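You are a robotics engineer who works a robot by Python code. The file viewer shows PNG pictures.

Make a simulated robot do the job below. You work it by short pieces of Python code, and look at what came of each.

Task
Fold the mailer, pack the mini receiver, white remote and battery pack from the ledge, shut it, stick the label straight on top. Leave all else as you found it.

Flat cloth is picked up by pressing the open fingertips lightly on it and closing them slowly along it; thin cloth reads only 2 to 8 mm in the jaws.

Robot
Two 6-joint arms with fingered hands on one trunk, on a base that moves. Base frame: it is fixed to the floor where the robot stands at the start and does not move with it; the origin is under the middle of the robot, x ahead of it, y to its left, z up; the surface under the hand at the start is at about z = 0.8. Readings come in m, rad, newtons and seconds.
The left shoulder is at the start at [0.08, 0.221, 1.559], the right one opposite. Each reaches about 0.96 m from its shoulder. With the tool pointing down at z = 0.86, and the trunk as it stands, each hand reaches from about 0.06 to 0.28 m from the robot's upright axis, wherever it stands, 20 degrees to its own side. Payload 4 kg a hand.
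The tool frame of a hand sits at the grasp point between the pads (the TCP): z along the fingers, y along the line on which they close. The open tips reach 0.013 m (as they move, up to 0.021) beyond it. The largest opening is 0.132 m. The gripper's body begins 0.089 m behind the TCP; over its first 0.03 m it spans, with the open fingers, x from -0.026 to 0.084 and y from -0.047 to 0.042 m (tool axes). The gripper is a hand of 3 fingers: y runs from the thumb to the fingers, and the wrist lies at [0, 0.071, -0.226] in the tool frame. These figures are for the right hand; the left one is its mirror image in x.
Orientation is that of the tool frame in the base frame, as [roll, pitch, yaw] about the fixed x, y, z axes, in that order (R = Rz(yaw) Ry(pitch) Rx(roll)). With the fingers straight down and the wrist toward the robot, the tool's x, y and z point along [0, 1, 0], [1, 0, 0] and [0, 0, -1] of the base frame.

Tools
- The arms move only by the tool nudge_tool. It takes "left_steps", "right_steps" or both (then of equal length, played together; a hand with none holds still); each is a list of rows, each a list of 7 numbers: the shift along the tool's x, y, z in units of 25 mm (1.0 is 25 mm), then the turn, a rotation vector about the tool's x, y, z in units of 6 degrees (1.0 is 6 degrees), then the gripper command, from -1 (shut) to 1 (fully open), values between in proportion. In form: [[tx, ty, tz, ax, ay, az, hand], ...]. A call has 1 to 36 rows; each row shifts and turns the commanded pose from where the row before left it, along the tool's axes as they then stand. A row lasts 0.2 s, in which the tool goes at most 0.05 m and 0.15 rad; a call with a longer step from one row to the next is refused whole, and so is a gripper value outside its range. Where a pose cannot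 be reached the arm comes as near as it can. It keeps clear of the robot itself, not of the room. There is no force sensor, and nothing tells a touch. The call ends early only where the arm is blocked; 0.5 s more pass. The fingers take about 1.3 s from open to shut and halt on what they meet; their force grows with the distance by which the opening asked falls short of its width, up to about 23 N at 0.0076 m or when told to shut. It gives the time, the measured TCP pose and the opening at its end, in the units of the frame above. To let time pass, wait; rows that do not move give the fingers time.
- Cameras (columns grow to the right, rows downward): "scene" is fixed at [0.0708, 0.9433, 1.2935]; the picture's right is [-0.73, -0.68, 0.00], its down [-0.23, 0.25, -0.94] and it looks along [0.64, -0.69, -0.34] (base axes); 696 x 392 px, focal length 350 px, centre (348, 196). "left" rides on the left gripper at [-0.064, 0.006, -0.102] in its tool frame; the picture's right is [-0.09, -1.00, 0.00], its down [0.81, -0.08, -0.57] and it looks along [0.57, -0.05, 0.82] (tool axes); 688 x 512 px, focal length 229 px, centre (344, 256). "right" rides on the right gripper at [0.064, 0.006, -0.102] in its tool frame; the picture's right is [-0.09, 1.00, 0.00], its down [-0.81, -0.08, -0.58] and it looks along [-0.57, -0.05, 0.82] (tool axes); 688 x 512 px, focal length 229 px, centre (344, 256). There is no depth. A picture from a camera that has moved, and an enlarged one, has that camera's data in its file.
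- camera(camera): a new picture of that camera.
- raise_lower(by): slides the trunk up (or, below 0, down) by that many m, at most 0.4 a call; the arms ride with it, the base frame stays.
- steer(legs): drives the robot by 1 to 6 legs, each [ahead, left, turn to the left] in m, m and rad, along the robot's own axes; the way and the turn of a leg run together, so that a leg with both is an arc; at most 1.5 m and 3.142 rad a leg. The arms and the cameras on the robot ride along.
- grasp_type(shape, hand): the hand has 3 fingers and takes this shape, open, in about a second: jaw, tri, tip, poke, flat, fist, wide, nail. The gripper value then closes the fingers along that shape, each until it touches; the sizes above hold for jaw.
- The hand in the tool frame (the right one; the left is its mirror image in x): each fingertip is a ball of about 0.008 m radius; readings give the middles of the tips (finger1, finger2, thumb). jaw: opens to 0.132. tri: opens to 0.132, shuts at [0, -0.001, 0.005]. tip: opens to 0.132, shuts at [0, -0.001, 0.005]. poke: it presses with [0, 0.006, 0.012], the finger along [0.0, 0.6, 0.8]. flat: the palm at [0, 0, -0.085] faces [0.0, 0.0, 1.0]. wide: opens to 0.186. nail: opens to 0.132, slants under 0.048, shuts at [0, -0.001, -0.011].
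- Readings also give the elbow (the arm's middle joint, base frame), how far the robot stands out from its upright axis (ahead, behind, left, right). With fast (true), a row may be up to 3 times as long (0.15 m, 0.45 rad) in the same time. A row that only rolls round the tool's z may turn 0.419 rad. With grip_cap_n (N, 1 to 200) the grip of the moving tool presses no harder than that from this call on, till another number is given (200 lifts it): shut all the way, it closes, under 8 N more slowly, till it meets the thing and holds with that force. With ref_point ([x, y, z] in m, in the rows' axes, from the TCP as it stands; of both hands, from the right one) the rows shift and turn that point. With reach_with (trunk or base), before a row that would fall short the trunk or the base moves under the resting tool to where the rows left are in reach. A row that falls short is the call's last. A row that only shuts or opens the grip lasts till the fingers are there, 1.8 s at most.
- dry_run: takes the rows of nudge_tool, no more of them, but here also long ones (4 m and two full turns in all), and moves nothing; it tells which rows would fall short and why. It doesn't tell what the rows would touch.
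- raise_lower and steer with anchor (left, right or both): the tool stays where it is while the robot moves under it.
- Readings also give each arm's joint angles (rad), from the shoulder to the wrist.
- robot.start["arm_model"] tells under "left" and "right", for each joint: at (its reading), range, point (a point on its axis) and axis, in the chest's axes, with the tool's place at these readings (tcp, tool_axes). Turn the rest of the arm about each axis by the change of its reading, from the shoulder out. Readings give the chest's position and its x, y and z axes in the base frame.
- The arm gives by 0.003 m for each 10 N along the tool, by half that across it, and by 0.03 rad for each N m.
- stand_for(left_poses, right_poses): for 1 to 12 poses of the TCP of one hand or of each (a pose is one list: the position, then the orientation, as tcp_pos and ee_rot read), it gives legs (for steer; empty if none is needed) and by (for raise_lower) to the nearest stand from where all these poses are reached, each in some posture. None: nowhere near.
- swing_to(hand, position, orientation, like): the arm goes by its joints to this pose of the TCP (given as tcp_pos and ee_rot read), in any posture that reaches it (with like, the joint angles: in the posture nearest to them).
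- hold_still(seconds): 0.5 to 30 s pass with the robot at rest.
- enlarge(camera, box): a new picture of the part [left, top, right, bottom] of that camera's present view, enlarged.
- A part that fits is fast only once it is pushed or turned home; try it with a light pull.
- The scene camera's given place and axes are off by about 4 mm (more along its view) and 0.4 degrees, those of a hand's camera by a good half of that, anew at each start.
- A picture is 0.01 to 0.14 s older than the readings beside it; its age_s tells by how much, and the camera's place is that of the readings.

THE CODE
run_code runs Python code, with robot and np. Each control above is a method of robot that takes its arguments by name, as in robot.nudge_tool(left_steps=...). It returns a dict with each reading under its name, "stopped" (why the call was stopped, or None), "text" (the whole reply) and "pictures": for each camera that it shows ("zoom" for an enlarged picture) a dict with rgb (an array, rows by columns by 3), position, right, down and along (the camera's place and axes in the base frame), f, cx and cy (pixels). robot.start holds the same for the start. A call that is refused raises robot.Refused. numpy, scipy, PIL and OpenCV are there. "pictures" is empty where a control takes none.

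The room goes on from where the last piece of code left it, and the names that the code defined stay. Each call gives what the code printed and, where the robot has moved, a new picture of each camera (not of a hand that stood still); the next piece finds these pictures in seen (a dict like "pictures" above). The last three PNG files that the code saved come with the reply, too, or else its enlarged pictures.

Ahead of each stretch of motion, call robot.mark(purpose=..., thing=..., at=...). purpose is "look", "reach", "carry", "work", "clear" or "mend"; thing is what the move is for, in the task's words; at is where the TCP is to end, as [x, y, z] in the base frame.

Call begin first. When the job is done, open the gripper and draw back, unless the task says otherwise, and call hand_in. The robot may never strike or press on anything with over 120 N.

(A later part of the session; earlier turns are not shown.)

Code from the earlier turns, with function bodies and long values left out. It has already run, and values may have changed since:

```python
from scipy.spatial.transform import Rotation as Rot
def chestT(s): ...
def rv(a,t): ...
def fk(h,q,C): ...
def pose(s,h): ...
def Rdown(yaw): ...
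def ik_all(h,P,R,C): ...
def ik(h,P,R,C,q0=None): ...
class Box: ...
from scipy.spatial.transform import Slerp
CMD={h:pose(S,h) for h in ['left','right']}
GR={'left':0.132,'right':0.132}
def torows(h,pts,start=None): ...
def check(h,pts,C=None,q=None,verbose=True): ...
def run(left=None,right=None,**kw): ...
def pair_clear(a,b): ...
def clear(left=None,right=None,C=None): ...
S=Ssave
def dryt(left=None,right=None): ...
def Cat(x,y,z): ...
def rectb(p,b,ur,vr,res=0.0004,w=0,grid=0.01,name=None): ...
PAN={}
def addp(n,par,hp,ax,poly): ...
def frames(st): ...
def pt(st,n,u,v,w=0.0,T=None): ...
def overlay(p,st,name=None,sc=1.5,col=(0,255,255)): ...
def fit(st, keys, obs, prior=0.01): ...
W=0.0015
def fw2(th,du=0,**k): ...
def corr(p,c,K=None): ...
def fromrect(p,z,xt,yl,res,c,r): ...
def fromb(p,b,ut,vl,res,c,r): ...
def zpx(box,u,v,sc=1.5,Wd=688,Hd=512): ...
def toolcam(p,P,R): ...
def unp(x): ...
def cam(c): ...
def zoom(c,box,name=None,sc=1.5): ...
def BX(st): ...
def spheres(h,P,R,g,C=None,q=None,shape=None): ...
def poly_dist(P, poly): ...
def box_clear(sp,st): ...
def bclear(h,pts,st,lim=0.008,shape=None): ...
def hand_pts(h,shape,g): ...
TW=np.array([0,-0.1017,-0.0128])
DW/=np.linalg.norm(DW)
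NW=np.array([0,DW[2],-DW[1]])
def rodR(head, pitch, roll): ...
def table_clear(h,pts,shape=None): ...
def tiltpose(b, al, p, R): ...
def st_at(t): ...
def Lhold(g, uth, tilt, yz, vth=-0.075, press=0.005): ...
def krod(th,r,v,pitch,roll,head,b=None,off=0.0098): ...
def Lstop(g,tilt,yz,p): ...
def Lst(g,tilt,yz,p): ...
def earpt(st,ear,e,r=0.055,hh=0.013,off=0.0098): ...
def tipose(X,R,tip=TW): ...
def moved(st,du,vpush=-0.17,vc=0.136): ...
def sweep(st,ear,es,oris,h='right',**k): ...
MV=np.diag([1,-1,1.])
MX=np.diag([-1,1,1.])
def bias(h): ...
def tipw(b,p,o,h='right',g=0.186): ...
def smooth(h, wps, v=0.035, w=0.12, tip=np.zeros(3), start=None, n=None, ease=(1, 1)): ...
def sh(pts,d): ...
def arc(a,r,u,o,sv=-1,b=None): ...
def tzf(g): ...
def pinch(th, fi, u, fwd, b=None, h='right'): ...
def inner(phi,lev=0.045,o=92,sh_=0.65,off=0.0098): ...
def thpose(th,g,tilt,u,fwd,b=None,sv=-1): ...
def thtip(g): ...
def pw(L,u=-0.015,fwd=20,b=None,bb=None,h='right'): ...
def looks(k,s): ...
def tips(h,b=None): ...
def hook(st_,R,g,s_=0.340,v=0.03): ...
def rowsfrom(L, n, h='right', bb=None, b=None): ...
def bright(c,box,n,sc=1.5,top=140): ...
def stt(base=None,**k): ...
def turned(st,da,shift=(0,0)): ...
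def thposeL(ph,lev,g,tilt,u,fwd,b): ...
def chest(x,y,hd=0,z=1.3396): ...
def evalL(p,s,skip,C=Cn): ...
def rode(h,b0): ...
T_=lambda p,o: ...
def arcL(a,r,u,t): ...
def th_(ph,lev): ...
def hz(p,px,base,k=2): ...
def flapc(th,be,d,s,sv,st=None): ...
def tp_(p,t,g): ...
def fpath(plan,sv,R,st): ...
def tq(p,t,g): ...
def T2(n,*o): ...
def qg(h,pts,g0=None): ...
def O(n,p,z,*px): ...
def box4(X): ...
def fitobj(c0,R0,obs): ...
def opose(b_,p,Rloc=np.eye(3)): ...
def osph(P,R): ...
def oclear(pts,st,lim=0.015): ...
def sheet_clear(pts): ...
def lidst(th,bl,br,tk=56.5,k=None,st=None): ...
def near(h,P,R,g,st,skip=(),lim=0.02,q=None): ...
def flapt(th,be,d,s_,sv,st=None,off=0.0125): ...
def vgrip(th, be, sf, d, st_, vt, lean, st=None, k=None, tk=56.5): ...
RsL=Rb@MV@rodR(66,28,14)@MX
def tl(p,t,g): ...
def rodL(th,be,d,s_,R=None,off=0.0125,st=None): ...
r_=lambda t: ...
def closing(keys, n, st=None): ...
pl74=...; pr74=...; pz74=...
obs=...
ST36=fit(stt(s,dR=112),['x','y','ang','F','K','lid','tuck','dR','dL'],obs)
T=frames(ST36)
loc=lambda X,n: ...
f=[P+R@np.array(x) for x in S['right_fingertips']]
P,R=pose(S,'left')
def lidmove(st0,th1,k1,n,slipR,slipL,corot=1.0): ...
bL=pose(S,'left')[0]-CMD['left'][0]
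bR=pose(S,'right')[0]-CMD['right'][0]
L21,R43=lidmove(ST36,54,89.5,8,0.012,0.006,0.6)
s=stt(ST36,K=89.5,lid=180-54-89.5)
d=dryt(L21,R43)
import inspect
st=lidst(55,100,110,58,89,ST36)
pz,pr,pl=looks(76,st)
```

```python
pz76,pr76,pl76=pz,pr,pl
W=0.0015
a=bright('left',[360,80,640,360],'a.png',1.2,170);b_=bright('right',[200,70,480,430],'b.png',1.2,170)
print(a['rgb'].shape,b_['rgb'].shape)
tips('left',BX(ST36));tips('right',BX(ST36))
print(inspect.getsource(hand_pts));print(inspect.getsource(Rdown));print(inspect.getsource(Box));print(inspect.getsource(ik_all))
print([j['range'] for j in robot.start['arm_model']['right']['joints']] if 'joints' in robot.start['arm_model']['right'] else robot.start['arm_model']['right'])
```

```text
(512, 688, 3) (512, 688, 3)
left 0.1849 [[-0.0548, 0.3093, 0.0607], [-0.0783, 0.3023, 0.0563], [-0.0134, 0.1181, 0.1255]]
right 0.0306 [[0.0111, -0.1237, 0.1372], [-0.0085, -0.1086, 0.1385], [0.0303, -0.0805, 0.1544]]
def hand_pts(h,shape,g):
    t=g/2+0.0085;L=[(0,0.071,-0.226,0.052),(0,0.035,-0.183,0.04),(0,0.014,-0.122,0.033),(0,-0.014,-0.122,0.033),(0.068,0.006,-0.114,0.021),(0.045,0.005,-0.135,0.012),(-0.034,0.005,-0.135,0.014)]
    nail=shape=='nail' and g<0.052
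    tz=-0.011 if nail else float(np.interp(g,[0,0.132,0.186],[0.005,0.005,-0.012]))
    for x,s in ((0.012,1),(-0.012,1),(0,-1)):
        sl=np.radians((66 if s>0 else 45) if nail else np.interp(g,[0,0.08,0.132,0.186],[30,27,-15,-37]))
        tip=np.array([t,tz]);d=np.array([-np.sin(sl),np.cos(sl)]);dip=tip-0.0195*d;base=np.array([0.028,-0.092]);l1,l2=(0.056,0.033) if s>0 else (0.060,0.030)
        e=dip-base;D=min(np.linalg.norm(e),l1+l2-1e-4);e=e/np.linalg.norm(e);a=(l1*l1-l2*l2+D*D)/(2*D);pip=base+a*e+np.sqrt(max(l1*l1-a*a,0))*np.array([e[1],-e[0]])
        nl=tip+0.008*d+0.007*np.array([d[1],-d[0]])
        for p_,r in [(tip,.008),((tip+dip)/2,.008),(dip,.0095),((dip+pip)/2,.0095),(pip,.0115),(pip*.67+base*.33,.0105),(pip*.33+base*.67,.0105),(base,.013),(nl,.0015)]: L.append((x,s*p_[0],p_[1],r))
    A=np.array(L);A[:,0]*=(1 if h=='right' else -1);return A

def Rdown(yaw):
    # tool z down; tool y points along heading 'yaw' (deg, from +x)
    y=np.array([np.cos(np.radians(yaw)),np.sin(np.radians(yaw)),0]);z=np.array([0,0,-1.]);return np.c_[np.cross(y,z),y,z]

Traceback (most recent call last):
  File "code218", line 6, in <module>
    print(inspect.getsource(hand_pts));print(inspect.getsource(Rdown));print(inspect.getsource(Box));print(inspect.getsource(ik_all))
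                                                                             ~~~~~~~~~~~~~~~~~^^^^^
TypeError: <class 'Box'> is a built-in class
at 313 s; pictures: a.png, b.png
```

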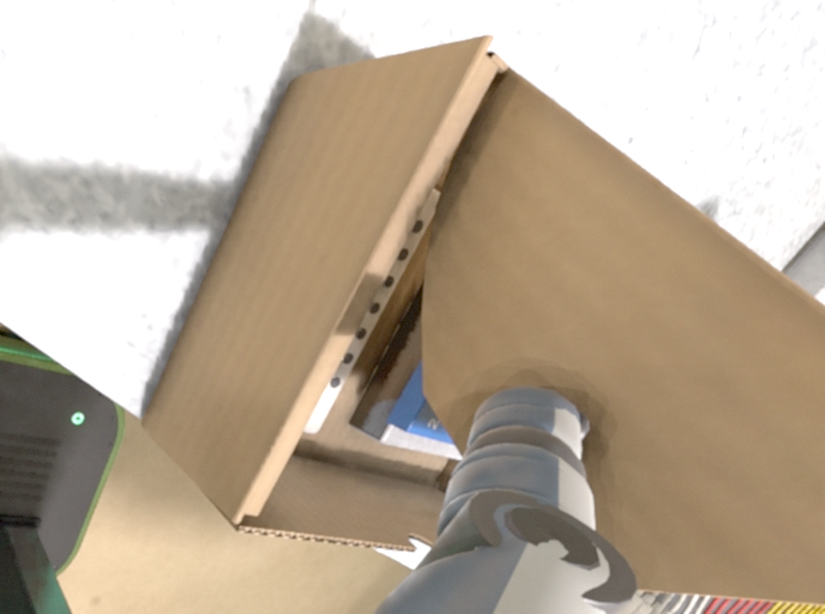

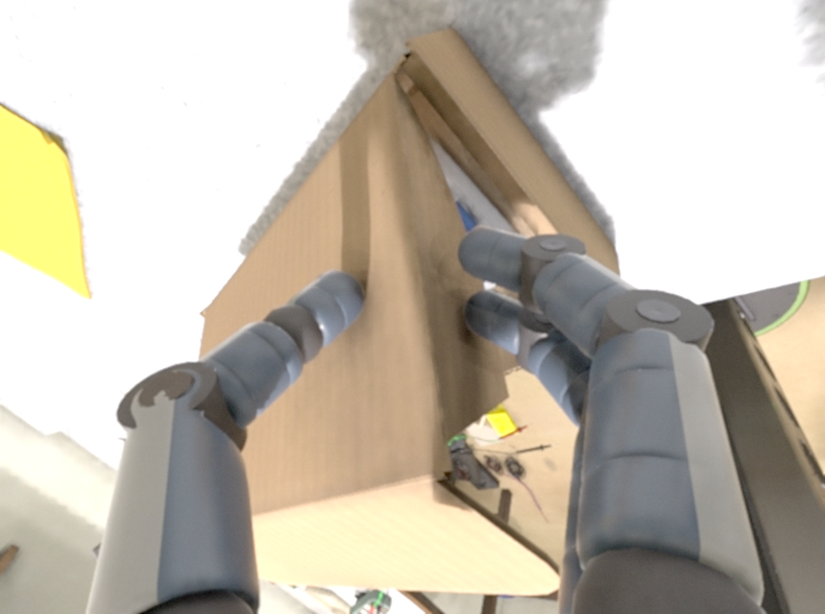

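```python
st0=lidst(55,100,110,58,89,ST36)
obs=[(a,1.2,'oL',(0.077,0.196,-W),(489,37)),(a,1.2,'oL',(-0.077,0.196,-W),(232,520)),(a,1.2,'oL',(-0.077,0.123,-W),(142,421)),(a,1.2,'oL',((-0.077,0.123,-W),(0.077,0.123,-W)),(292,82)),
(a,1.2,'F',((-0.1495,0.1195,0),(-0.1495,0.02,0)),(330,539)),(a,1.2,'F',(-0.1495,0.0105,0),(413,549)),
(a,1.2,'dL',(0.213,0.1765,0),(424,394)),(a,1.2,'lid',((0.15,0.112,-W),(0.298,0.112,-W)),(820,303)),(a,1.2,'lid',((0.15,0.112,-W),(0.298,0.112,-W)),(650,172)),
(b_,1.2,'oR',(0.077,-0.196,-W),(408,43)),(b_,1.2,'oR',(0.077,-0.123,-W),(451,27)),(b_,1.2,'lid',(0.298,-0.112,-W),(440,479)),(b_,1.2,'lid',((0.298,-0.112,-W),(0.298,0.112,-W)),(255,515)),
(b_,1.2,'lid',((0.1495,-0.112,-W),(0.1495,0.112,-W)),(300,190)),(b_,1.2,'tuck',((0.365,-0.09,0),(0.365,0.09,0)),(400,590)),(b_,1.2,'dR',(0.27,-0.1765,0),(508,398)),
(pz76,2,'oL',(-0.077,0.123,-W),(843,652)),(pz76,2,'oL',(0.077,0.123,-W),(626,571)),(pz76,2,'oL',(0.077,0.196,-W),(627,480)),(pz76,2,'tuck',((0.298,-0.109,0),(0.348,-0.109,0)),(920,237)),(pz76,2,'tuck',(0.298,-0.109,0),(890,231))]
ST37=fit(st0,['x','y','ang','F','K','lid','tuck','dL','dR'],obs);print('theta',180-ST37['K']-ST37['lid'])
B=BX(ST37);tips('left');tips('right')
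T=frames(ST37)
for h in ('left','right'):
    P,R=pose(S,h)
    for f in S[h+'_fingertips']:
        X=P+R@np.array(f);print(h,{n:((X-T[n][:3,3])@T[n][:3,:3]).round(4).tolist() for n in ('lid','dL' if h=='left' else 'dR')})
print(robot.start['arm_model']['right'])
```

```text
{'x': 0.4668, 'y': 0.2091, 'ang': 8.5, 'F': 85.0, 'K': 92.9, 'lid': 30.1, 'tuck': 59.8, 'dL': 102.3, 'dR': 109.9} res mm [1.6 1.8 1.3 2.1 0.7 1.4 0.7 0.5 1.  1.5 2.8 3.4 0.2 1.3 0.2 0.7 1.8 1.7 0.2 0.5 1.9]
theta 57.00526411878498
left 0.1849 [[-0.0522, 0.3097, 0.0607], [-0.0757, 0.303, 0.0563], [-0.0128, 0.1181, 0.1255]]
right 0.0306 [[0.009, -0.124, 0.1372], [-0.0105, -0.1087, 0.1385], [0.0287, -0.0809, 0.1544]]
left {'lid': [0.2086, 0.3097, 0.1107], 'dL': [0.2086, 0.1782, -0.2167]}
left {'lid': [0.2177, 0.303, 0.1328], 'dL': [0.2177, 0.2013, -0.2148]}
left {'lid': [0.2415, 0.1181, 0.0424], 'dL': [0.2415, 0.1521, -0.0149]}
right {'lid': [0.2394, -0.124, 0.0177], 'dR': [0.2394, -0.1246, -0.0173]}
right {'lid': [0.2511, -0.1087, 0.0334], 'dR': [0.2511, -0.1445, -0.0082]}
right {'lid': [0.2432, -0.0809, -0.0082], 'dR': [0.2432, -0.1149, 0.032]}
{'at': [0.0, 0.67422, 0.0, 0.65502, 0.0, -2.02493, 0.0], 'range': [[-1.8675, 1.8675], [-1.15192, 2.16421], [0.0, 0.0], [0.03491, 2.56563], [-2.86234, 2.86234], [-2.00713, 2.00713], [-3.00197, 3.00197]], 'point': [[0.0737, -0.221, 0.104], [0.0741, -0.221, 0.0004], [0.1446, -0.221, -0.0872], [0.3388, -0.221, -0.2678], [0.4363, -0.221, -0.3305], [0.6623, -0.2209, -0.3852], [0.6177, -0.2209, -0.4391]], 'axis': [[0.0038, 0.0001, -1.0], [0.0, -1.0, -0.0001], [0.0, 0.0, 0.0], [0.0, -1.0, -0.0001], [0.9719, 0.0001, -0.2354], [0.0, -1.0, -0.0001], [-0.6378, 0.0, -0.7702]], 'slides': [False, False, False, False, False, False, False], 'tcp': [0.5931, -0.2209, -0.6113],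 'tool_axes': [[0.0, 1.0, 0.0], [1.0, 0.0, 0.0064], [0.0064, 0.0, -1.0]]}
at 313 s; pictures: none, as the robot has not moved
```

```python
ST37['K']=91.5;ST37['lid']=180-91.5-57
def lst(th,tk=60,be=92,st=None,k=None):
    st=st or ST37;k=st['K'] if k is None else k;return stt(st,K=k,lid=180-th-k,tuck=tk,dL=be,dR=be)
def backgrip(th,sf,vf,vt,wt,lean,st=None,gap=0.0,gapf=0.0):
    # right hand: thumb behind the back wall, lower finger on the lid's top
    s=lst(th,st=st);T_=pt(s,'K',0.0765+wt,vt,-0.0098-gap);F_=pt(s,'lid',0.1495+sf,vf,-0.0098-gapf);nf=-frames(s)['lid'][:3,2];Fm=F_.copy()
    for _ in range(6):
        y=Fm-T_;D=np.linalg.norm(y);y/=D;z0=np.array([0,0,-1.]);z0=z0-y*(z0@y);z0/=np.linalg.norm(z0);z=rv(y,np.radians(lean))@z0;x=np.cross(y,z);Fm=F_+0.012*x*np.sign(x@nf)
    g=D-0.017;R=np.c_[x,y,z];return s,((T_+Fm)/2-R@[0,0,tzf(g)],R,g)
C=chestT(S);qR=np.array(S['right_joint angles']);qL=np.array(S['left_joint angles'])
for sf,vf,vt,wt in [(0.06,-0.08,-0.02,0.062),(0.06,-0.09,0.0,0.062),(0.05,-0.08,-0.02,0.064),(0.08,-0.08,-0.02,0.062),(0.07,-0.06,-0.03,0.062)]:
    for lean in (-30,-15,0,15,30):
        o=[]
        for th in (35,19):
            s,p=backgrip(th,sf,vf,vt,wt,lean);q,m=ik('right',p[0],p[1],C,qR);sp=spheres('right',*p)
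            o.append('g%.3f m%.2f q%s z%s %s'%(p[2],m,q[4:].round(2),(B.pose((0,0,0),np.eye(3))[1].T@p[1][:,2]).round(2),near('right',*p,s,skip=(7,16,25),lim=0.003)))
        print(sf,vf,vt,lean,' | '.join(o))
```

```text
0.06 -0.08 -0.02 -30 g0.079 m-0.01 q[ 0.45 -1.11  2.76] z[-0.72  0.04 -0.69] {'K': (0, 33), 'lid': (-3, 15)} | g0.078 m0.14 q[ 0.51 -1.21  2.81] z[-0.63  0.16 -0.76] {'K': (2, 33), 'lid': (-3, 15)}
0.06 -0.08 -0.02 -15 g0.079 m0.14 q[ 0.27 -1.27  2.57] z[-0.5  -0.28 -0.82] {'K': (2, 33), 'lid': (-3, 24)} | g0.078 m0.13 q[ 0.29 -1.2   2.87] z[-0.5  -0.04 -0.87] {'lid': (-3, 15)}
0.06 -0.08 -0.02 0 g0.079 m0.24 q[ 0.06 -1.26  2.58] z[-0.3  -0.46 -0.83] {'lid': (-2, 24)} | g0.078 m0.38 q[ 0.14 -1.18  2.61] z[-0.26 -0.32 -0.91] {'lid': (-3, 24)}
0.06 -0.08 -0.02 15 g0.079 m0.31 q[-0.15 -1.2   2.59] z[-0.09 -0.61 -0.79] {'lid': (0, 24)} | g0.078 m0.34 q[-0.11 -1.11  2.66] z[-0.07 -0.5  -0.87] {'lid': (-2, 24)}
0.06 -0.08 -0.02 30 g0.079 m0.33 q[-0.37 -1.13  2.62] z[ 0.12 -0.72 -0.69] {'K': (1, 27), 'lid': (1, 28)} | g0.078 m0.26 q[-0.37 -1.04  2.75] z[ 0.12 -0.63 -0.76] {'K': (2, 26), 'lid': (0, 24)}
0.06 -0.09 0.0 -30 g0.100 m0.04 q[ 0.48 -1.24  2.58] z[-0.66 -0.05 -0.75] {'K': (3, 33), 'lid': (-2, 15)} | g0.099 m0.14 q[ 0.57 -1.25  2.58] z[-0.6   0.07 -0.8 ] {'lid': (-2, 15)}
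0.06 -0.09 0.0 -15 g0.100 m0.20 q[ 0.35 -1.3   2.39] z[-0.41 -0.27 -0.87] {'lid': (-2, 24)} | g0.099 m0.29 q[ 0.44 -1.25  2.38] z[-0.37 -0.14 -0.92] {'lid': (-2, 24), 'dR': (1, 15)}
0.06 -0.09 0.0 0 g0.100 m0.35 q[ 0.16 -1.25  2.39] z[-0.19 -0.42 -0.89] {'K': (3, 26), 'lid': (0, 24)} | g0.099 m0.44 q[ 0.24 -1.17  2.41] z[-0.16 -0.3  -0.94] {'K': (3, 26), 'lid': (-1, 24)}
0.06 -0.09 0.0 15 g0.100 m0.45 q[-0.05 -1.15  2.4 ] z[ 0.04 -0.53 -0.85] {'K': (0, 27), 'lid': (0, 27)} | g0.099 m0.53 q[ 0.   -1.05  2.46] z[ 0.05 -0.43 -0.9 ] {'K': (1, 27), 'lid': (0, 24)}
0.06 -0.09 0.0 30 g0.100 m0.50 q[-0.28 -1.02  2.45] z[ 0.27 -0.6  -0.75] {'K': (-4, 27), 'lid': (-4, 27)} | g0.099 m0.45 q[-0.27 -0.93  2.55] z[ 0.27 -0.54 -0.8 ] {'K': (-4, 27), 'lid': (-4, 27)}
0.05 -0.08 -0.02 -30 g0.070 m-0.02 q[ 0.46 -1.11  2.68] z[-0.71 -0.   -0.71] {'K': (0, 33), 'lid': (-3, 15)} | g0.070 m0.12 q[ 0.52 -1.21  2.73] z[-0.62  0.12 -0.77] {'K': (2, 33), 'lid': (-3, 15)}
0.05 -0.08 -0.02 -15 g0.070 m0.14 q[ 0.3  -1.28  2.46] z[-0.45 -0.3  -0.84] {'K': (3, 33), 'lid': (-3, 24)} | g0.070 m0.21 q[ 0.31 -1.2   2.79] z[-0.48 -0.06 -0.87] {'lid': (-3, 15)}
0.05 -0.08 -0.02 0 g0.070 m0.27 q[ 0.1  -1.25  2.47] z[-0.24 -0.46 -0.85] {'lid': (-2, 24)} | g0.070 m0.38 q[ 0.18 -1.18  2.5 ] z[-0.22 -0.33 -0.92] {'lid': (-3, 24)}
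0.05 -0.08 -0.02 15 g0.070 m0.35 q[-0.11 -1.18  2.49] z[-0.02 -0.59 -0.81] {'K': (2, 26), 'lid': (0, 24)} | g0.070 m0.45 q[-0.06 -1.09  2.55] z[-0.01 -0.49 -0.87] {'K': (3, 26), 'lid': (-2, 24)}
0.05 -0.08 -0.02 30 g0.070 m0.38 q[-0.34 -1.08  2.53] z[ 0.19 -0.68 -0.71] {'K': (-1, 27), 'lid': (0, 27)} | g0.070 m0.36 q[-0.33 -1.    2.64] z[ 0.19 -0.61 -0.77] {'K': (0, 27), 'lid': (0, 24)}
0.08 -0.08 -0.02 -30 g0.095 m0.05 q[ 0.43 -1.24  2.93] z[-0.72  0.11 -0.68] {'K': (2, 33), 'lid': (-2, 15)} | g0.094 m0.08 q[ 0.5  -1.22  2.93] z[-0.6   0.23 -0.77] {'lid': (-2, 15)}
0.08 -0.08 -0.02 -15 g0.095 m0.17 q[ 0.25 -1.3   2.72] z[-0.55 -0.22 -0.8 ] {'lid': (-2, 24)} | g0.094 m0.02 q[ 0.27 -1.2   2.98] z[-0.5   0.02 -0.87] {'lid': (-2, 15)}
0.08 -0.08 -0.02 0 g0.095 m0.25 q[ 0.03 -1.28  2.73] z[-0.39 -0.43 -0.82] {'lid': (-1, 24)} | g0.094 m0.23 q[ 0.1  -1.18  2.77] z[-0.3  -0.28 -0.91] {'lid': (-2, 24)}
0.08 -0.08 -0.02 15 g0.095 m0.26 q[-0.18 -1.25  2.74] z[-0.2  -0.6  -0.77] {'lid': (0, 24)} | g0.094 m0.18 q[-0.15 -1.14  2.83] z[-0.14 -0.48 -0.87] {'lid': (-1, 24)}
0.08 -0.08 -0.02 30 g0.095 m0.23 q[-0.4  -1.19  2.77] z[ 0.   -0.73 -0.68] {'K': (2, 27), 'lid': (2, 27)} | g0.094 m0.10 q[-0.42 -1.09  2.91] z[ 0.04 -0.64 -0.77] {'K': (2, 26), 'lid': (1, 24)}
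0.07 -0.06 -0.03 -30 g0.073 m-0.12 q[ 0.43 -1.13 -3.12] z[-0.73  0.3  -0.61] {'K': (0, 33), 'lid': (-3, 15)} | g0.072 m-0.08 q[ 0.45 -1.17 -3.09] z[-0.58  0.36 -0.73] {'K': (2, 33), 'lid': (-2, 15)}
0.07 -0.06 -0.03 -15 g0.073 m-0.06 q[ 0.21 -1.21 -3.06] z[-0.7   0.06 -0.71] {'K': (1, 33), 'lid': (-3, 15)} | g0.072 m-0.03 q[ 0.21 -1.18 -3.03] z[-0.54  0.13 -0.83] {'K': (3, 33), 'lid': (-3, 15)}
0.07 -0.06 -0.03 0 g0.073 m0.07 q[-0.   -1.24  2.94] z[-0.53 -0.39 -0.75] {'K': (2, 33), 'lid': (-3, 24)} | g0.072 m0.02 q[ 0.03 -1.19  2.99] z[-0.41 -0.25 -0.88] {'lid': (-3, 24)}
0.07 -0.06 -0.03 15 g0.073 m0.05 q[-0.21 -1.22  2.95] z[-0.39 -0.59 -0.71] {'lid': (-1, 24)} | g0.072 m-0.03 q[-0.21 -1.19  3.03] z[-0.29 -0.47 -0.83] {'lid': (-2, 24)}
0.07 -0.06 -0.03 30 g0.073 m0.02 q[-0.42 -1.19  2.98] z[-0.22 -0.76 -0.61] {'lid': (1, 24)} | g0.072 m-0.09 q[-0.45 -1.17  3.09] z[-0.15 -0.67 -0.73] {'lid': (-1, 24)}
at 313 s; pictures: none, as the robot has not moved
```

```python
Rb=B.pose((0,0,0),np.eye(3))[1];ub,vb=Rb[:,0],Rb[:,1]
def rodLo(h_,p_,r_): return Rb@MV@rodR(h_,p_,r_)@MX
def tuckrod(th,tk,a_,v,R,off=0.0098,st=None): s=lst(th,tk,st=st);return (pt(s,'tuck',0.298+a_,v,-off)-R@TW,R,0.186)
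for o in [(20,25,0),(25,25,14),(30,22,14),(35,22,14),(25,15,14),(30,15,0)]:
    R=rodLo(*o);out=[]
    for th,tk,a_ in [(37,60,0.048),(35,108,0.038),(19,104,0.033)]:
        p=tuckrod(th,tk,a_,0,R);q,m=ik('left',p[0],p[1],C,qL);sp=spheres('left',*p);s,pR=backgrip(th,0.06,-0.085,-0.005,0.062,5)
        out.append('m%.2f q%s pair%.3f %s'%(m,q.round(2),pair_clear(sp,spheres('right',*pR)),near('left',*p,lst(th,tk),skip=(25,),lim=0.006)))
    print(o,p[0].round(3),'low',sp[7:25,:3].min(0).round(3),'\n   '+'\n   '.join(out))
```

```text
(20, 25, 0) [0.302 0.215 0.815] low [0.194 0.216 0.782] 
   m0.60 q[-1.27 -0.54  0.    1.82  1.97  0.84  1.54] pair0.122 {'tuck': (4, 33)}
   m0.66 q[-1.13 -0.49  0.    1.7   1.91  0.69  1.56] pair0.105 {'tuck': (-2, 33)}
   m0.68 q[-1.19 -0.45  0.    1.56  1.8   0.72  1.73] pair0.112 {'tuck': (-3, 33)}
(25, 25, 14) [0.31  0.242 0.817] low [0.209 0.239 0.783] 
   m0.58 q[-1.2  -0.57  0.    1.83  1.96  0.71  1.24] pair0.122 {'tuck': (4, 33)}
   m0.64 q[-1.05 -0.51  0.    1.71  1.9   0.56  1.25] pair0.105 {'tuck': (-1, 33)}
   m0.68 q[-1.11 -0.48  0.    1.57  1.75  0.59  1.46] pair0.111 {'tuck': (-2, 33)}
(30, 22, 14) [0.317 0.248 0.812] low [0.221 0.252 0.773] 
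   m0.55 q[-1.1  -0.6   0.    1.8   1.8   0.52  1.32] pair0.122 {'tuck': (5, 33)}
   m0.62 q[-0.94 -0.53  0.    1.68  1.68  0.37  1.39] pair0.105 {'tuck': (-1, 33)}
   m0.66 q[-1.01 -0.49  0.    1.54  1.46  0.43  1.65] pair0.111 {'tuck': (-1, 33)}
(35, 22, 14) [0.321 0.254 0.812] low [0.23  0.264 0.773] 
   m0.53 q[-0.94 -0.62  0.    1.81  1.8   0.29  1.21] pair0.122 {'tuck': (5, 33)}
   m0.60 q[-0.79 -0.55  0.    1.68  1.61  0.15  1.36] pair0.105 {'tuck': (0, 33)}
   m0.64 q[-0.85 -0.51  0.    1.54  1.15  0.23  1.85] pair0.111 {'tuck': (-1, 33)}
(25, 15, 14) [0.319 0.239 0.802] low [0.225 0.239 0.75 ] 
   m0.57 q[-1.3  -0.55  0.    1.67  1.58  0.79  1.65] pair0.122 {'tuck': (6, 26)}
   m0.67 q[-1.13 -0.49  0.    1.55  1.42  0.65  1.76] pair0.105 {'tuck': (-1, 33)}
   m0.61 q[-1.2  -0.43  0.    1.39  1.34  0.73  1.91] pair0.111 {'tuck': (-2, 33)}
(30, 15, 0) [0.315 0.227 0.8  ] low [0.218 0.242 0.749] 
   m0.56 q[-1.13 -0.59  0.    1.69  1.41  0.55  1.96] pair0.122 {'tuck': (6, 26)}
   m0.63 q[-0.95 -0.52  0.    1.56  1.14  0.42  2.17] pair0.105 {'tuck': (-1, 33)}
   m0.63 q[-1.02 -0.47  0.    1.41  1.05  0.52  2.32] pair0.111 {'tuck': (-2, 33)}
at 313 s; pictures: none, as the robot has not moved
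```

```python
def oriL(yh,pitch,tilt):
    # y axis heading yh (box frame), raised by tilt; tool z pitched down by 'pitch' toward +u
    y=np.array([np.cos(np.radians(yh))*np.cos(np.radians(tilt)),np.sin(np.radians(yh))*np.cos(np.radians(tilt)),np.sin(np.radians(tilt))])
    f=np.array([np.sin(np.radians(yh)),-np.cos(np.radians(yh)),0]);dn=np.cross(y,f);dn*=-np.sign(dn[2]);z=f*np.cos(np.radians(pitch))+dn*np.sin(np.radians(pitch));return Rb@np.c_[np.cross(y,z),y,z]
for yh in (80,88,95):
  for pitch in (30,40,50):
    for tilt in (-12,5):
        R=oriL(yh,pitch,tilt);out=[];q=qL
        for th,tk,a_ in [(37,60,0.048),(35,108,0.038),(19,104,0.033)]:
            p=tuckrod(th,tk,a_,0.025,R);q,m=ik('left',p[0],p[1],C,qL)
            out.append('m%.2f q%s %s'%(m,q[[0,4,5,6]].round(2),near('left',*p,lst(th,tk),skip=(25,),lim=0.006)))
        print(yh,pitch,tilt,'rot%.0f'%np.degrees(Rot.from_matrix(R@CMD['left'][1].T).magnitude()),' | '.join(out))
```

```text
80 30 -12 rot47 m0.63 q[ 0.1   1.56 -1.06  0.07] {'tuck': (4, 26)} | m0.66 q[ 0.08  1.6  -1.04  0.01] {'tuck': (6, 26)} | m0.50 q[ 0.09  1.66 -1.06 -0.12] {'tuck': (5, 26)}
80 30 5 rot55 m0.54 q[-0.12  1.29 -0.75  0.22] {'tuck': (4, 33)} | m0.64 q[-0.11  1.33 -0.76  0.16] {'tuck': (5, 33)} | m0.66 q[-0.11  1.45 -0.73  0.  ] {'tuck': (6, 26)}
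80 40 -12 rot39 m0.64 q[ 0.1   1.36 -1.1   0.37] {'tuck': (5, 26)} | m0.73 q[ 0.08  1.39 -1.08  0.32] {'tuck': (5, 26)} | m0.62 q[ 0.09  1.45 -1.06  0.19] {'tuck': (5, 26)}
80 40 5 rot48 m0.56 q[-0.15  1.02 -0.82  0.61] {'tuck': (4, 33)} | m0.65 q[-0.13  1.06 -0.82  0.55] {'tuck': (5, 33)} | m0.67 q[-0.14  1.15 -0.76  0.42] {'tuck': (5, 26)}
80 50 -12 rot32 m0.67 q[ 0.08  1.19 -1.18  0.65] {'tuck': (5, 26)} | m0.76 q[ 0.07  1.21 -1.15  0.6 ] {'tuck': (5, 26)} | m0.70 q[ 0.08  1.26 -1.12  0.48] {'tuck': (4, 26)}
80 50 5 rot41 m0.61 q[-0.17  0.82 -0.96  0.92] {'tuck': (4, 33)} | m0.69 q[-0.16  0.85 -0.95  0.86] {'tuck': (5, 26)} | m0.70 q[-0.16  0.92 -0.87  0.77] {'tuck': (4, 26)}
88 30 -12 rot46 m0.56 q[-0.1   1.78 -0.78 -0.01] {'tuck': (5, 26)} | m0.66 q[-0.08  1.81 -0.8  -0.07] {'tuck': (5, 33)} | m0.53 q[-0.09  1.92 -0.83 -0.22] {'tuck': (5, 33)}
88 30 5 rot53 m0.50 q[-0.37  1.34 -0.39  0.34] {'tuck': (4, 33)} | m0.59 q[-0.31  1.42 -0.45  0.22] {'tuck': (4, 33)} | m0.62 q[-0.33  1.66 -0.42 -0.03] {'tuck': (4, 33)}
88 40 -12 rot37 m0.57 q[-0.04  1.46 -0.85  0.38] {'tuck': (5, 26)} | m0.66 q[-0.03  1.5  -0.85  0.32] {'tuck': (5, 33)} | m0.66 q[-0.04  1.6  -0.84  0.17] {'tuck': (5, 33)}
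88 40 5 rot45 m0.51 q[-0.34  0.92 -0.55  0.86] {'tuck': (3, 33)} | m0.60 q[-0.29  1.   -0.56  0.74] {'tuck': (4, 33)} | m0.62 q[-0.31  1.15 -0.5   0.58] {'tuck': (5, 33)}
88 50 -12 rot29 m0.60 q[-0.    1.23 -0.97  0.7 ] {'tuck': (6, 26)} | m0.69 q[-0.01  1.27 -0.95  0.64] {'tuck': (5, 33)} | m0.71 q[-0.01  1.34 -0.92  0.51] {'tuck': (5, 26)}
88 50 5 rot38 m0.56 q[-0.31  0.72 -0.76  1.15] {'tuck': (3, 33)} | m0.64 q[-0.27  0.77 -0.75  1.07] {'tuck': (4, 33)} | m0.65 q[-0.28  0.85 -0.67  0.97] {'tuck': (5, 33)}
95 30 -12 rot46 m0.53 q[-0.41  2.27 -0.45 -0.33] {'tuck': (5, 26)} | m0.62 q[-0.32  2.2  -0.54 -0.3 ] {'tuck': (4, 33)} | m0.48 q[-0.35  2.39 -0.59 -0.5 ] {'tuck': (3, 33)}
95 30 5 rot52 m0.48 q[-0.67  0.21 -0.05  1.64] {'tuck': (3, 33)} | m0.57 q[-0.54  1.48 -0.12  0.32] {'tuck': (3, 33)} | m0.40 q[-0.59  2.46 -0.12 -0.65] {'tuck': (3, 33)}
95 40 -12 rot36 m0.52 q[-0.25  1.64 -0.54  0.34] {'tuck': (5, 26)} | m0.61 q[-0.21  1.68 -0.59  0.27] {'tuck': (4, 33)} | m0.65 q[-0.22  1.85 -0.59  0.07] {'tuck': (4, 33)}
95 40 5 rot44 m0.49 q[-0.56  0.48 -0.32  1.45] {'tuck': (3, 33)} | m0.58 q[-0.47  0.73 -0.33  1.15] {'tuck': (3, 33)} | m0.60 q[-0.51  0.93 -0.24  0.96] {'tuck': (3, 33)}
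95 50 -12 rot27 m0.54 q[-0.14  1.28 -0.73  0.76] {'tuck': (6, 33)} | m0.63 q[-0.12  1.33 -0.73  0.69] {'tuck': (4, 33)} | m0.66 q[-0.13  1.45 -0.71  0.53] {'tuck': (4, 33)}
95 50 5 rot36 m0.53 q[-0.46  0.5  -0.58  1.5 ] {'tuck': (3, 33)} | m0.61 q[-0.4   0.6  -0.58  1.36] {'tuck': (3, 33)} | m0.62 q[-0.43  0.68 -0.48  1.28] {'tuck': (4, 33)}
at 313 s; pictures: none, as the robot has not moved
```

```python
RtL=oriL(90,35,-8);VT=0.02
n=6;sp=np.r_[0.6,np.ones(n-2),0.6];ts=np.cumsum(sp)/sp.sum();PR,RR=CMD['right'];PL,RL=CMD['left'];T0=frames(ST37)
tR=np.array([0,-0.0252,0.0041]);XR=PR+bR+RR@tR;xr=(XR-T0['lid'][:3,3])@T0['lid'][:3,:3];XL=PL+bL+RL@TW;xl=(XL-T0['lid'][:3,3])@T0['lid'][:3,:3];print(xr,xl)
Rs_=[];Ls=[];sts=[]
for t in ts:
    th=57-20*t;s=lst(th,60,102);s['dR']=110;sts.append(s)
    Rs_.append((pt(s,'lid',xr[0]-0.017*t**0.7,xr[1],xr[2])-RR@tR-bR,RR,GR['right']))
    Ls.append((pt(s,'lid',xl[0]-0.006*t,xl[1],xl[2])-RL@TW-bL,RL,0.186))
Ls=Ls[:4];print([round(57-20*t,1) for t in ts],B.inv(Ls[-1][0]+bL+RL@TW))
mid=lambda f:Slerp([0,1],Rot.from_matrix([RL,RtL]))(f).as_matrix()
def wp(u,v,w,R): return (B.p(u,v,w)-R@TW-bL,R,0.186)
hov=tuckrod(37,60,0.048,VT,RtL,off=0.0098+0.012);print(B.inv(hov[0]+RtL@TW))
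Ls+=smooth('left',[wp(-0.036,0.133,0.109,mid(0.08)),wp(-0.075,0.137,0.150,mid(0.4)),wp(-0.094,0.10,0.170,mid(0.7)),(hov[0]-bL,RtL,0.186)],v=0.03,w=0.12,tip=TW,start=Ls[-1],ease=(0,1))
N=len(Ls);Rs_+=[Rs_[-1]]*(N-len(Rs_));sts+=[stt(sts[-1],dL=90)]*(N-len(sts))
for i in range(N): print(i,B.inv(Ls[i][0]+bL+Ls[i][1]@TW).round(3),near('left',Ls[i][0]+bL,Ls[i][1],0.186,sts[i],lim=0.012),'|',near('right',Rs_[i][0]+bR,Rs_[i][1],0.031,sts[i],lim=0.005) if i<6 else '')
check('left',Ls);check('right',Rs_);table_clear('left',Ls);print(dryt(Ls,Rs_))
```

```text
[ 0.2416 -0.0811 -0.0055] [0.2394 0.1195 0.0446]
[np.float64(54.7), np.float64(50.8), np.float64(47.0), np.float64(43.2), np.float64(39.3), np.float64(37.0)] [-0.0184  0.1195  0.0976]
[-0.0967  0.02    0.1622]
0 [-0.013  0.119  0.118] {'dL': (3, 33)} | {'lid': (-5, 25), 'dR': (0, 16)}
1 [-0.016  0.119  0.112] {'dL': (3, 33)} | {'lid': (-5, 25), 'dR': (0, 16)}
2 [-0.017  0.119  0.105] {'dL': (3, 33)} | {'lid': (-5, 25), 'dR': (-1, 16)}
3 [-0.018  0.119  0.098] {'dL': (3, 33)} | {'lid': (-5, 25), 'dR': (-1, 16)}
4 [-0.039  0.133  0.112] {} | {'lid': (-5, 25), 'dR': (-2, 16)}
5 [-0.061  0.136  0.133] {} | {'lid': (-5, 25), 'dR': (-2, 16)}
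6 [-0.076  0.137  0.152] {} | 
7 [-0.088  0.119  0.165] {} | 
8 [-0.095  0.094  0.17 ] {} | 
9 [-0.098  0.068  0.169] {} | 
10 [-0.098  0.037  0.166] {} | 
11 [-0.097  0.02   0.162] {'tuck': (12, 25)} | 
left rows 12 min margin 0.50 at 10 max dq 0.30 q end [-0.23 -0.64  0.    1.78  1.58 -0.59  0.27]
right rows 12 min margin 0.80 at 0 max dq 0.04 q end [ 0.03 -0.25  0.    1.7   0.97 -0.96  1.89]
left table clear 91mm row3 sph25
left hand would fall short: row 7, 8, 9, 10, 11, 12 (row 7: the arm would meet the robot's body; short by 0.019 m and 0.087 rad; another posture of the arm reaches the last pose; with reach_with the robot looks for a place from which the rows are in reach)
at 313 s; pictures: scene
```

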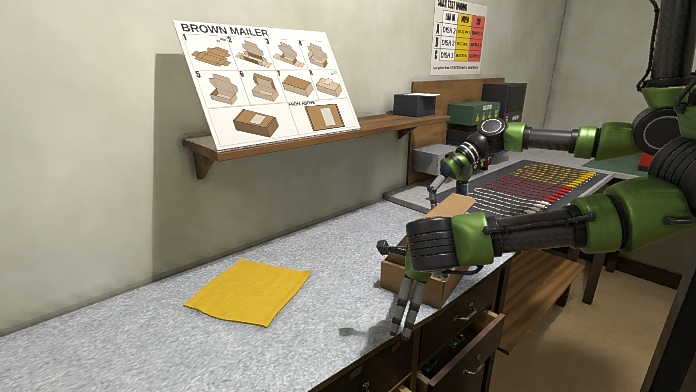

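```python
q=qL
for i,p in enumerate(Ls):
    q,m=ik('left',p[0],p[1],C,q);pts=fk('left',q,C)[2];print(i,q.round(2),'elbow',((pts[3]-C[:3,3])@C[:3,:3]).round(3),'wrist',((pts[5]-C[:3,3])@C[:3,:3]).round(3))
hd=S['robot x, y, heading'][2];fw=np.array([np.cos(hd),np.sin(hd),0])
for back in (0.08,0.11,0.14):
    C2=C.copy();C2[:3,3]-=fw*back
    for th,tk,a_ in [(37,60,0.048),(35,108,0.038),(19,104,0.033)]:
        p=tuckrod(th,tk,a_,VT,RtL,off=0.02);q,m=ik('left',p[0],p[1],C2,qL);pts=fk('left',q,C2)[2];s,pR=backgrip(th,0.06,-0.075,0.015,0.062,5);q2,m2=ik('right',pR[0],pR[1],C2,qR)
        print(back,'L',q.round(2),'m%.2f'%m,'elbow',((pts[3]-C2[:3,3])@C2[:3,:3]).round(3),'R',q2.round(2),'m%.2f'%m2,'pair %.3f'%pair_clear(spheres('left',*p,C=C2),spheres('right',*pR,C=C2)))
# test the same arm postures from here by shifting the targets forward
for back in (0.08,0.11):
    tg=[wp(-0.03+back*0.5,0.16,0.2,mid(0.4))]+[(p[0]+fw*back+np.array([0,0,dz]),p[1],p[2]) for p,dz in [(tuckrod(37,60,0.048,VT,RtL,off=0.02),0),(tuckrod(35,108,0.038,VT,RtL),0),(tuckrod(19,104,0.033,VT,RtL,off=0.03),0)]]
    print(back,dryt(smooth('left',tg,tip=TW)))
```

```text
0 [ 0.35 -0.24  0.    1.55  1.06 -1.37  1.14] elbow [ 0.026  0.203 -0.373] wrist [ 0.327  0.313 -0.498]
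1 [ 0.36 -0.24  0.    1.52  1.07 -1.36  1.12] elbow [ 0.027  0.203 -0.373] wrist [ 0.325  0.313 -0.505]
2 [ 0.36 -0.24  0.    1.5   1.07 -1.35  1.09] elbow [ 0.028  0.203 -0.373] wrist [ 0.323  0.314 -0.512]
3 [ 0.36 -0.23  0.    1.47  1.07 -1.34  1.07] elbow [ 0.03   0.204 -0.373] wrist [ 0.322  0.314 -0.519]
4 [ 0.45 -0.3   0.    1.56  1.07 -1.4   0.98] elbow [ 0.009  0.189 -0.369] wrist [ 0.293  0.325 -0.507]
5 [ 0.52 -0.39  0.    1.69  1.08 -1.43  0.86] elbow [-0.018  0.167 -0.361] wrist [ 0.259  0.325 -0.49 ]
6 [ 0.58 -0.46  0.    1.77  1.1  -1.45  0.73] elbow [-0.037  0.147 -0.352] wrist [ 0.232  0.323 -0.478]
7 [ 0.55 -0.54  0.    1.83  1.15 -1.39  0.62] elbow [-0.062  0.135 -0.34 ] wrist [ 0.208  0.303 -0.472]
8 [ 0.44 -0.61  0.    1.85  1.22 -1.25  0.5 ] elbow [-0.09   0.142 -0.329] wrist [ 0.191  0.275 -0.475]
9 [ 0.25 -0.65  0.    1.84  1.32 -1.05  0.43] elbow [-0.114  0.173 -0.323] wrist [ 0.181  0.247 -0.483]
10 [-0.05 -0.66  0.    1.81  1.47 -0.76  0.34] elbow [-0.123  0.231 -0.321] wrist [ 0.174  0.216 -0.494]
11 [-0.23 -0.64  0.    1.78  1.58 -0.59  0.27] elbow [-0.114  0.265 -0.323] wrist [ 0.172  0.198 -0.501]
0.08 L [-0.13 -0.46  0.    1.69  1.42 -0.69  0.42] m0.69 elbow [-0.055  0.238 -0.353] R [-0.41  0.59  0.    0.64  0.1  -1.04  2.33] m0.08 pair 0.130
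0.08 L [-0.12 -0.37  0.    1.52  1.52 -0.69  0.29] m0.74 elbow [-0.024  0.233 -0.363] R [-0.41  0.58  0.    0.67  0.11 -1.04  2.33] m0.09 pair 0.119
0.08 L [-0.13 -0.34  0.    1.37  1.67 -0.68  0.1 ] m0.58 elbow [-0.012  0.232 -0.366] R [-0.37  0.47  0.    0.85  0.19 -1.01  2.36] m0.18 pair 0.127
0.11 L [-0.12 -0.39  0.    1.64  1.39 -0.71  0.46] m0.77 elbow [-0.03   0.233 -0.362] R [-0.39  0.82  0.    0.21  0.12 -0.84  2.28] m-0.03 pair 0.130
0.11 L [-0.11 -0.3   0.    1.47  1.49 -0.7   0.32] m0.69 elbow [ 0.002  0.229 -0.369] R [-0.39  0.82  0.    0.21  0.13 -0.83  2.28] m-0.02 pair 0.119
0.11 L [-0.11 -0.27  0.    1.32  1.63 -0.7   0.13] m0.53 elbow [ 0.013  0.228 -0.371] R [-0.35  0.6   0.    0.61  0.21 -0.92  2.31] m0.07 pair 0.127
0.14 L [-0.1  -0.31  0.    1.59  1.36 -0.72  0.48] m0.82 elbow [-0.003  0.229 -0.368] R [-0.37  0.85  0.    0.21  0.12 -0.87  2.26] m-0.14 pair 0.130
0.14 L [-0.1  -0.22  0.    1.41  1.47 -0.72  0.34] m0.63 elbow [ 0.029  0.225 -0.374] R [-0.37  0.84  0.    0.21  0.13 -0.86  2.26] m-0.13 pair 0.119
0.14 L [-0.1  -0.19  0.    1.26  1.61 -0.71  0.15] m0.48 elbow [ 0.04   0.224 -0.375] R [-0.33  0.82  0.    0.21  0.25 -0.74  2.23] m-0.04 pair 0.127
0.08 every row is in reach
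0.11 every row is in reach
at 313 s; pictures: scene
```

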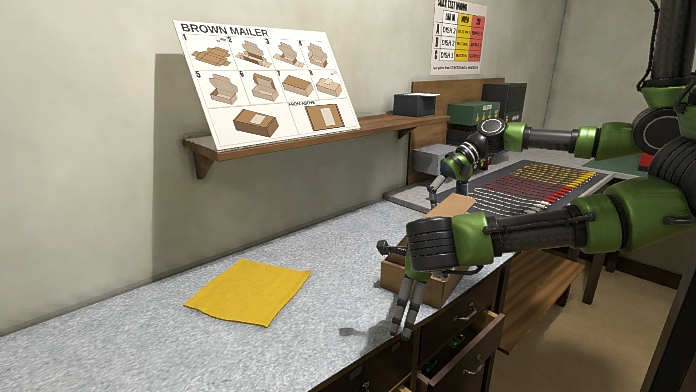

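```python
L4=Ls[:4]
def mk(wps):
    L=L4+smooth('left',wps+[(hov[0]-bL,RtL,0.186)],v=0.032,w=0.12,tip=TW,start=L4[-1],ease=(0,1));return L
print(np.degrees(np.arctan2(*(Rb.T@RL[:,1])[[1,0]])),np.degrees(np.arcsin(RL[2,1])),Rb.T@RL[:,2])
cands={'a':[wp(-0.028,0.133,0.112,oriL(107,66,-15)),wp(-0.045,0.133,0.165,oriL(108,62,-10)),wp(-0.058,0.095,0.184,oriL(104,56,-8)),wp(-0.085,0.04,0.176,oriL(95,43,-8))],
'b':[wp(-0.028,0.133,0.112,oriL(107,66,-12)),wp(-0.040,0.133,0.167,oriL(108,64,-4)),wp(-0.050,0.09,0.186,oriL(104,60,-4)),wp(-0.078,0.035,0.179,oriL(95,46,-6))]}
for k,w_ in cands.items():
    L=mk(w_);q=qL;o=[]
    for p in L:
        q,m=ik('left',p[0],p[1],C,q);o.append(((fk('left',q,C)[2][3]-C[:3,3])@C[:3,:3])[:2].round(2).tolist())
    tail=[tuckrod(37,68,0.048,VT,RtL),tuckrod(35,108,0.038,VT,RtL),tuckrod(19,104,0.033,VT,RtL)]
    print(k,len(L),o);check('left',L);bclear('left',sh(L[4:],bL),[sts[min(i,6)] for i in range(4,len(L))],0.012);print(dryt(L+smooth('left',tail,tip=TW,start=L[-1])))
```

```text
105.15815511531609 -17.985922944993668 [ 0.2954 -0.2317 -0.9268]
a 13 [[0.03, 0.2], [0.03, 0.2], [0.03, 0.2], [0.03, 0.2], [0.01, 0.19], [-0.02, 0.18], [-0.05, 0.17], [-0.08, 0.17], [-0.1, 0.19], [-0.12, 0.21], [-0.12, 0.24], [-0.12, 0.26], [-0.11, 0.27]]
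left rows 13 min margin 0.49 at 10 max dq 0.28 q end [-0.23 -0.64  0.    1.78  1.58 -0.59  0.27]
left near: {'lid': '9mm row3 sph33', 'tuck': '11mm row3 sph33', 'dL': '9mm row2 sph33'}
left hand would fall short: row 7, 8, 9, 10, 11, 12, 13 (row 7: the arm would meet the robot's body; short by 0.035 m and 0.052 rad; another posture of the arm reaches the last pose; with reach_with the robot looks for a place from which the rows are in reach)
b 14 [[0.03, 0.2], [0.03, 0.2], [0.03, 0.2], [0.03, 0.2], [0.0, 0.19], [-0.02, 0.18], [-0.05, 0.18], [-0.07, 0.18], [-0.09, 0.2], [-0.1, 0.22], [-0.11, 0.24], [-0.12, 0.26], [-0.12, 0.27], [-0.11, 0.27]]
left rows 14 min margin 0.50 at 12 max dq 0.35 q end [-0.23 -0.64  0.    1.78  1.58 -0.59  0.27]
left near: {'lid': '11mm row2 sph33', 'tuck': '12mm row9 sph25', 'dL': '9mm row2 sph33'}
left hand would fall short: row 7, 8, 9, 10, 11, 12, 13, 14 (row 7: the arm would meet the robot's body; short by 0.036 m and 0.07 rad; another posture of the arm reaches the last pose; with reach_with the robot looks for a place from which the rows are in reach)
at 313 s; pictures: scene
```

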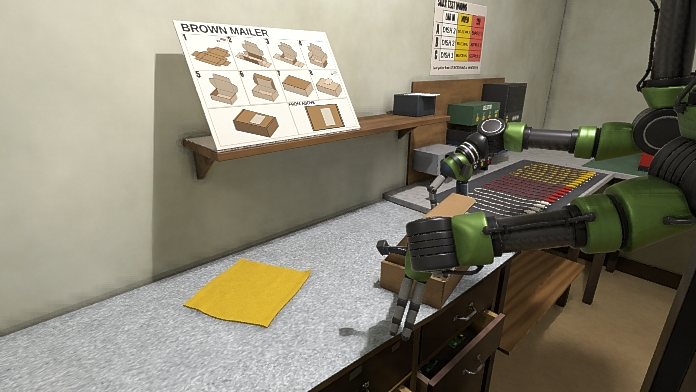

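```python
def qpose(h,q): o=fk(h,np.array(q),C);return (o[0],o[1],GR[h])
def drylong(h,pts):
    r=robot.dry_run(**{h+'_steps':torows(h,pts)});return ' | '.join(l for l in r['text'].split('\n') if 'fingertips' not in l)[:150]
for q0 in (0.2,0.0,-0.15,-0.3,-0.5):
    qa=qL.copy();qa[0]=q0;pts=[qpose('left',qL+(qa-qL)*t) for t in (0.5,1)]
    q1s=[-0.35,-0.4,-0.45,-0.5,-0.55,-0.6,-0.65,-0.7]
    for q1 in q1s:
        qb=qa.copy();qb[1]=q1;qb[3]=1.578+(-0.258-q1)*0.5;pts.append(qpose('left',qb))
    print(q0,drylong('left',pts))
```

```text
0.2 every row is in reach
0.0 every row is in reach
-0.15 every row is in reach
-0.3 every row is in reach
-0.5 every row is in reach
at 313 s; pictures: scene
```

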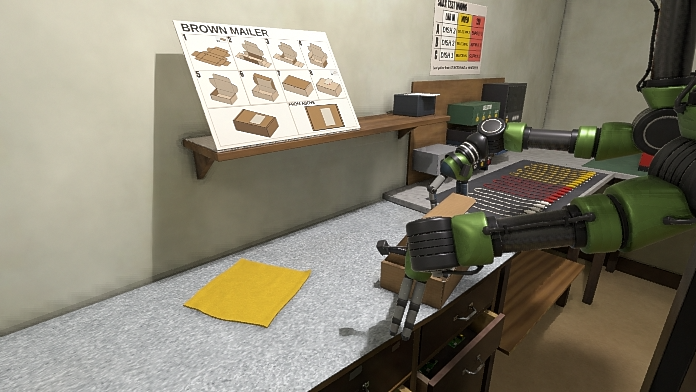

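```python
for k,w_ in cands.items():
    L=mk(w_);q=qL
    for i,p in enumerate(L[:9]):
        q,m=ik('left',p[0],p[1],C,q)
        if i>=4: print(k,i,q.round(2))
for q0 in (0.25,0.3,0.35,0.45):
    qa=qL.copy();qa[0]=q0;pts=[qpose('left',qa)]
    for q1 in [-0.35,-0.4,-0.45,-0.5,-0.55,-0.6,-0.65,-0.7]:
        qb=qa.copy();qb[1]=q1;qb[3]=1.578+(-0.258-q1)*0.5;pts.append(qpose('left',qb))
    print(q0,drylong('left',pts))
for q3 in (1.7,1.8,1.9,2.0):
    qa=qL.copy();qa[0]=0.2;qb=qa.copy();qb[1]=-0.5;qb[3]=q3;print('q3',q3,drylong('left',[qpose('left',qa),qpose('left',qb)]))
```

```text
a 4 [ 0.39 -0.3   0.    1.55  1.09 -1.27  0.99]
a 5 [ 0.39 -0.39  0.    1.65  1.09 -1.2   0.94]
a 6 [ 0.38 -0.47  0.    1.83  1.03 -1.18  1.01]
a 7 [ 0.33 -0.54  0.    1.95  1.   -1.14  1.03]
a 8 [ 0.16 -0.6   0.    2.    1.   -0.98  1.04]
b 4 [ 0.37 -0.3   0.    1.57  1.06 -1.27  1.02]
b 5 [ 0.36 -0.39  0.    1.67  1.04 -1.17  0.99]
b 6 [ 0.31 -0.46  0.    1.86  0.93 -1.16  1.11]
b 7 [ 0.25 -0.51  0.    2.    0.84 -1.15  1.21]
b 8 [ 0.12 -0.55  0.    2.04  0.83 -1.05  1.25]
0.25 left hand would fall short: row 5, 6, 7, 8, 9 (row 5: the arm would meet the robot's body; short by 0.015 m and 0.017 rad; no clear posture reaches th
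0.3 left hand would fall short: row 3, 4, 5, 6, 7, 8, 9 (row 3: the arm would meet the robot's body; short by 0.004 m and 0.0 rad; no clear posture reache
0.35 left hand would fall short: row 4, 5, 6, 7, 8, 9 (row 4: the arm would meet the robot's body; short by 0.027 m and 0.017 rad; no clear posture reaches
0.45 left hand would fall short: row 4, 5, 6, 7, 8, 9 (row 4: the arm would meet the robot's body; short by 0.024 m and 0.017 rad; no clear posture reaches
q3 1.7 every row is in reach
q3 1.8 every row is in reach
q3 1.9 every row is in reach
q3 2.0 every row is in reach
at 313 s; pictures: scene
```

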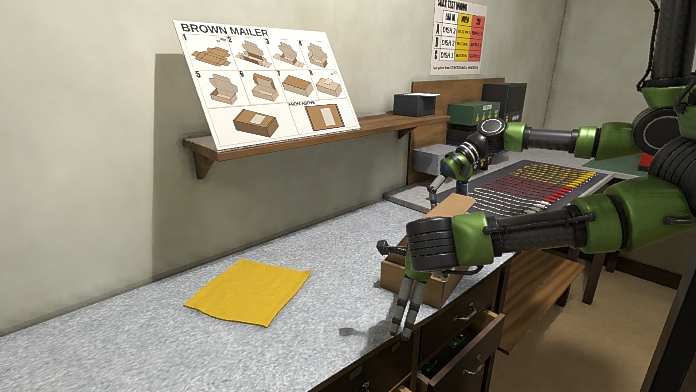

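```python
cands={'c':[wp(-0.022,0.133,0.114,oriL(107,68,-9)),wp(-0.026,0.133,0.162,oriL(108,67,4)),wp(-0.042,0.092,0.187,oriL(104,62,4)),wp(-0.078,0.04,0.180,oriL(95,47,-3))]}
for k,w_ in cands.items():
    L=mk(w_);q=qL
    for i,p in enumerate(L):
        q,m=ik('left',p[0],p[1],C,q);print(i,B.inv(p[0]+bL+p[1]@TW).round(3),q.round(2),near('left',p[0]+bL,p[1],0.186,sts[min(i,6)],lim=0.012))
    Rr=Rs_[:6]+[Rs_[5]]*(len(L)-6)
    print('pair',min(pair_clear(spheres('left',*a_),spheres('right',*b__)) for a_,b__ in zip(L,Rr)))
    tl=smooth('left',tail,tip=TW,start=L[-1]);print(dryt(L+tl,Rr+[Rr[-1]]*len(tl)))
```

```text
0 [-0.013  0.119  0.118] [ 0.35 -0.24  0.    1.55  1.06 -1.37  1.14] {'dL': (3, 33)}
1 [-0.016  0.119  0.112] [ 0.36 -0.24  0.    1.52  1.07 -1.36  1.12] {'dL': (3, 33)}
2 [-0.017  0.119  0.105] [ 0.36 -0.24  0.    1.5   1.07 -1.35  1.09] {'dL': (3, 33)}
3 [-0.018  0.119  0.098] [ 0.36 -0.23  0.    1.47  1.07 -1.34  1.07] {'dL': (3, 33)}
4 [-0.02   0.129  0.103] [ 0.35 -0.3   0.    1.59  1.02 -1.27  1.07] {'dL': (11, 33)}
5 [-0.022  0.133  0.114] [ 0.31 -0.37  0.    1.71  0.96 -1.17  1.1 ] {}
6 [-0.024  0.133  0.137] [ 0.22 -0.42  0.    1.87  0.79 -1.15  1.27] {'lid': (10, 33), 'dL': (9, 33)}
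7 [-0.026  0.133  0.163] [ 0.11 -0.44  0.    2.02  0.62 -1.17  1.46] {}
8 [-0.035  0.11   0.182] [ 0.02 -0.49  0.    2.09  0.6  -1.12  1.48] {}
9 [-0.046  0.084  0.187] [-0.08 -0.54  0.    2.1   0.61 -1.    1.46] {}
10 [-0.06   0.063  0.185] [-0.13 -0.59  0.    2.07  0.71 -0.86  1.31] {}
11 [-0.073  0.046  0.182] [-0.17 -0.63  0.    2.02  0.87 -0.74  1.11] {}
12 [-0.083  0.034  0.177] [-0.2  -0.65  0.    1.95  1.09 -0.64  0.84] {}
13 [-0.093  0.024  0.168] [-0.23 -0.65  0.    1.84  1.41 -0.58  0.47] {}
14 [-0.097  0.02   0.162] [-0.23 -0.64  0.    1.78  1.58 -0.59  0.27] {'tuck': (12, 25)}
pair 0.13354741584826263
every row is in reach
at 313 s; pictures: scene
```

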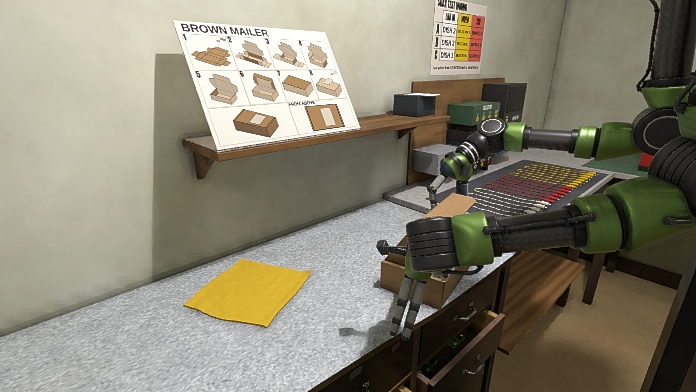

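```python
robot.mark(purpose='work',thing='mailer lid (lower it, dust flaps inside)',at=[float(x) for x in Rr[5][0]])
Lrest=L[6:]
run(L[:6],Rr[:6])
st=lst(37,60,92);st['dR']=110
pz77,pr77,pl77=looks(77,st);tips('left');tips('right')
```

```text
left P [0.3844 0.4284 0.8632] err mm [-3.4 -1.3  0.2] rot deg [-0.5 -0.1  0.1] w 0.1838
right P [0.4831 0.1111 0.8965] err mm [-1.2  2.4  3.1] rot deg [ 0.4 -0.7 -0.1] w 0.0314
left 0.1838 [[-0.0722, 0.3293, 0.0846], [-0.0946, 0.3221, 0.0765], [-0.0251, 0.1327, 0.1155]]
right 0.0314 [[-0.0019, -0.1231, 0.1063], [-0.0224, -0.1094, 0.106], [0.0178, -0.08, 0.1237]]
at 315 s; pictures: scene, right, left, z77.png, r77.png, l77.png
```

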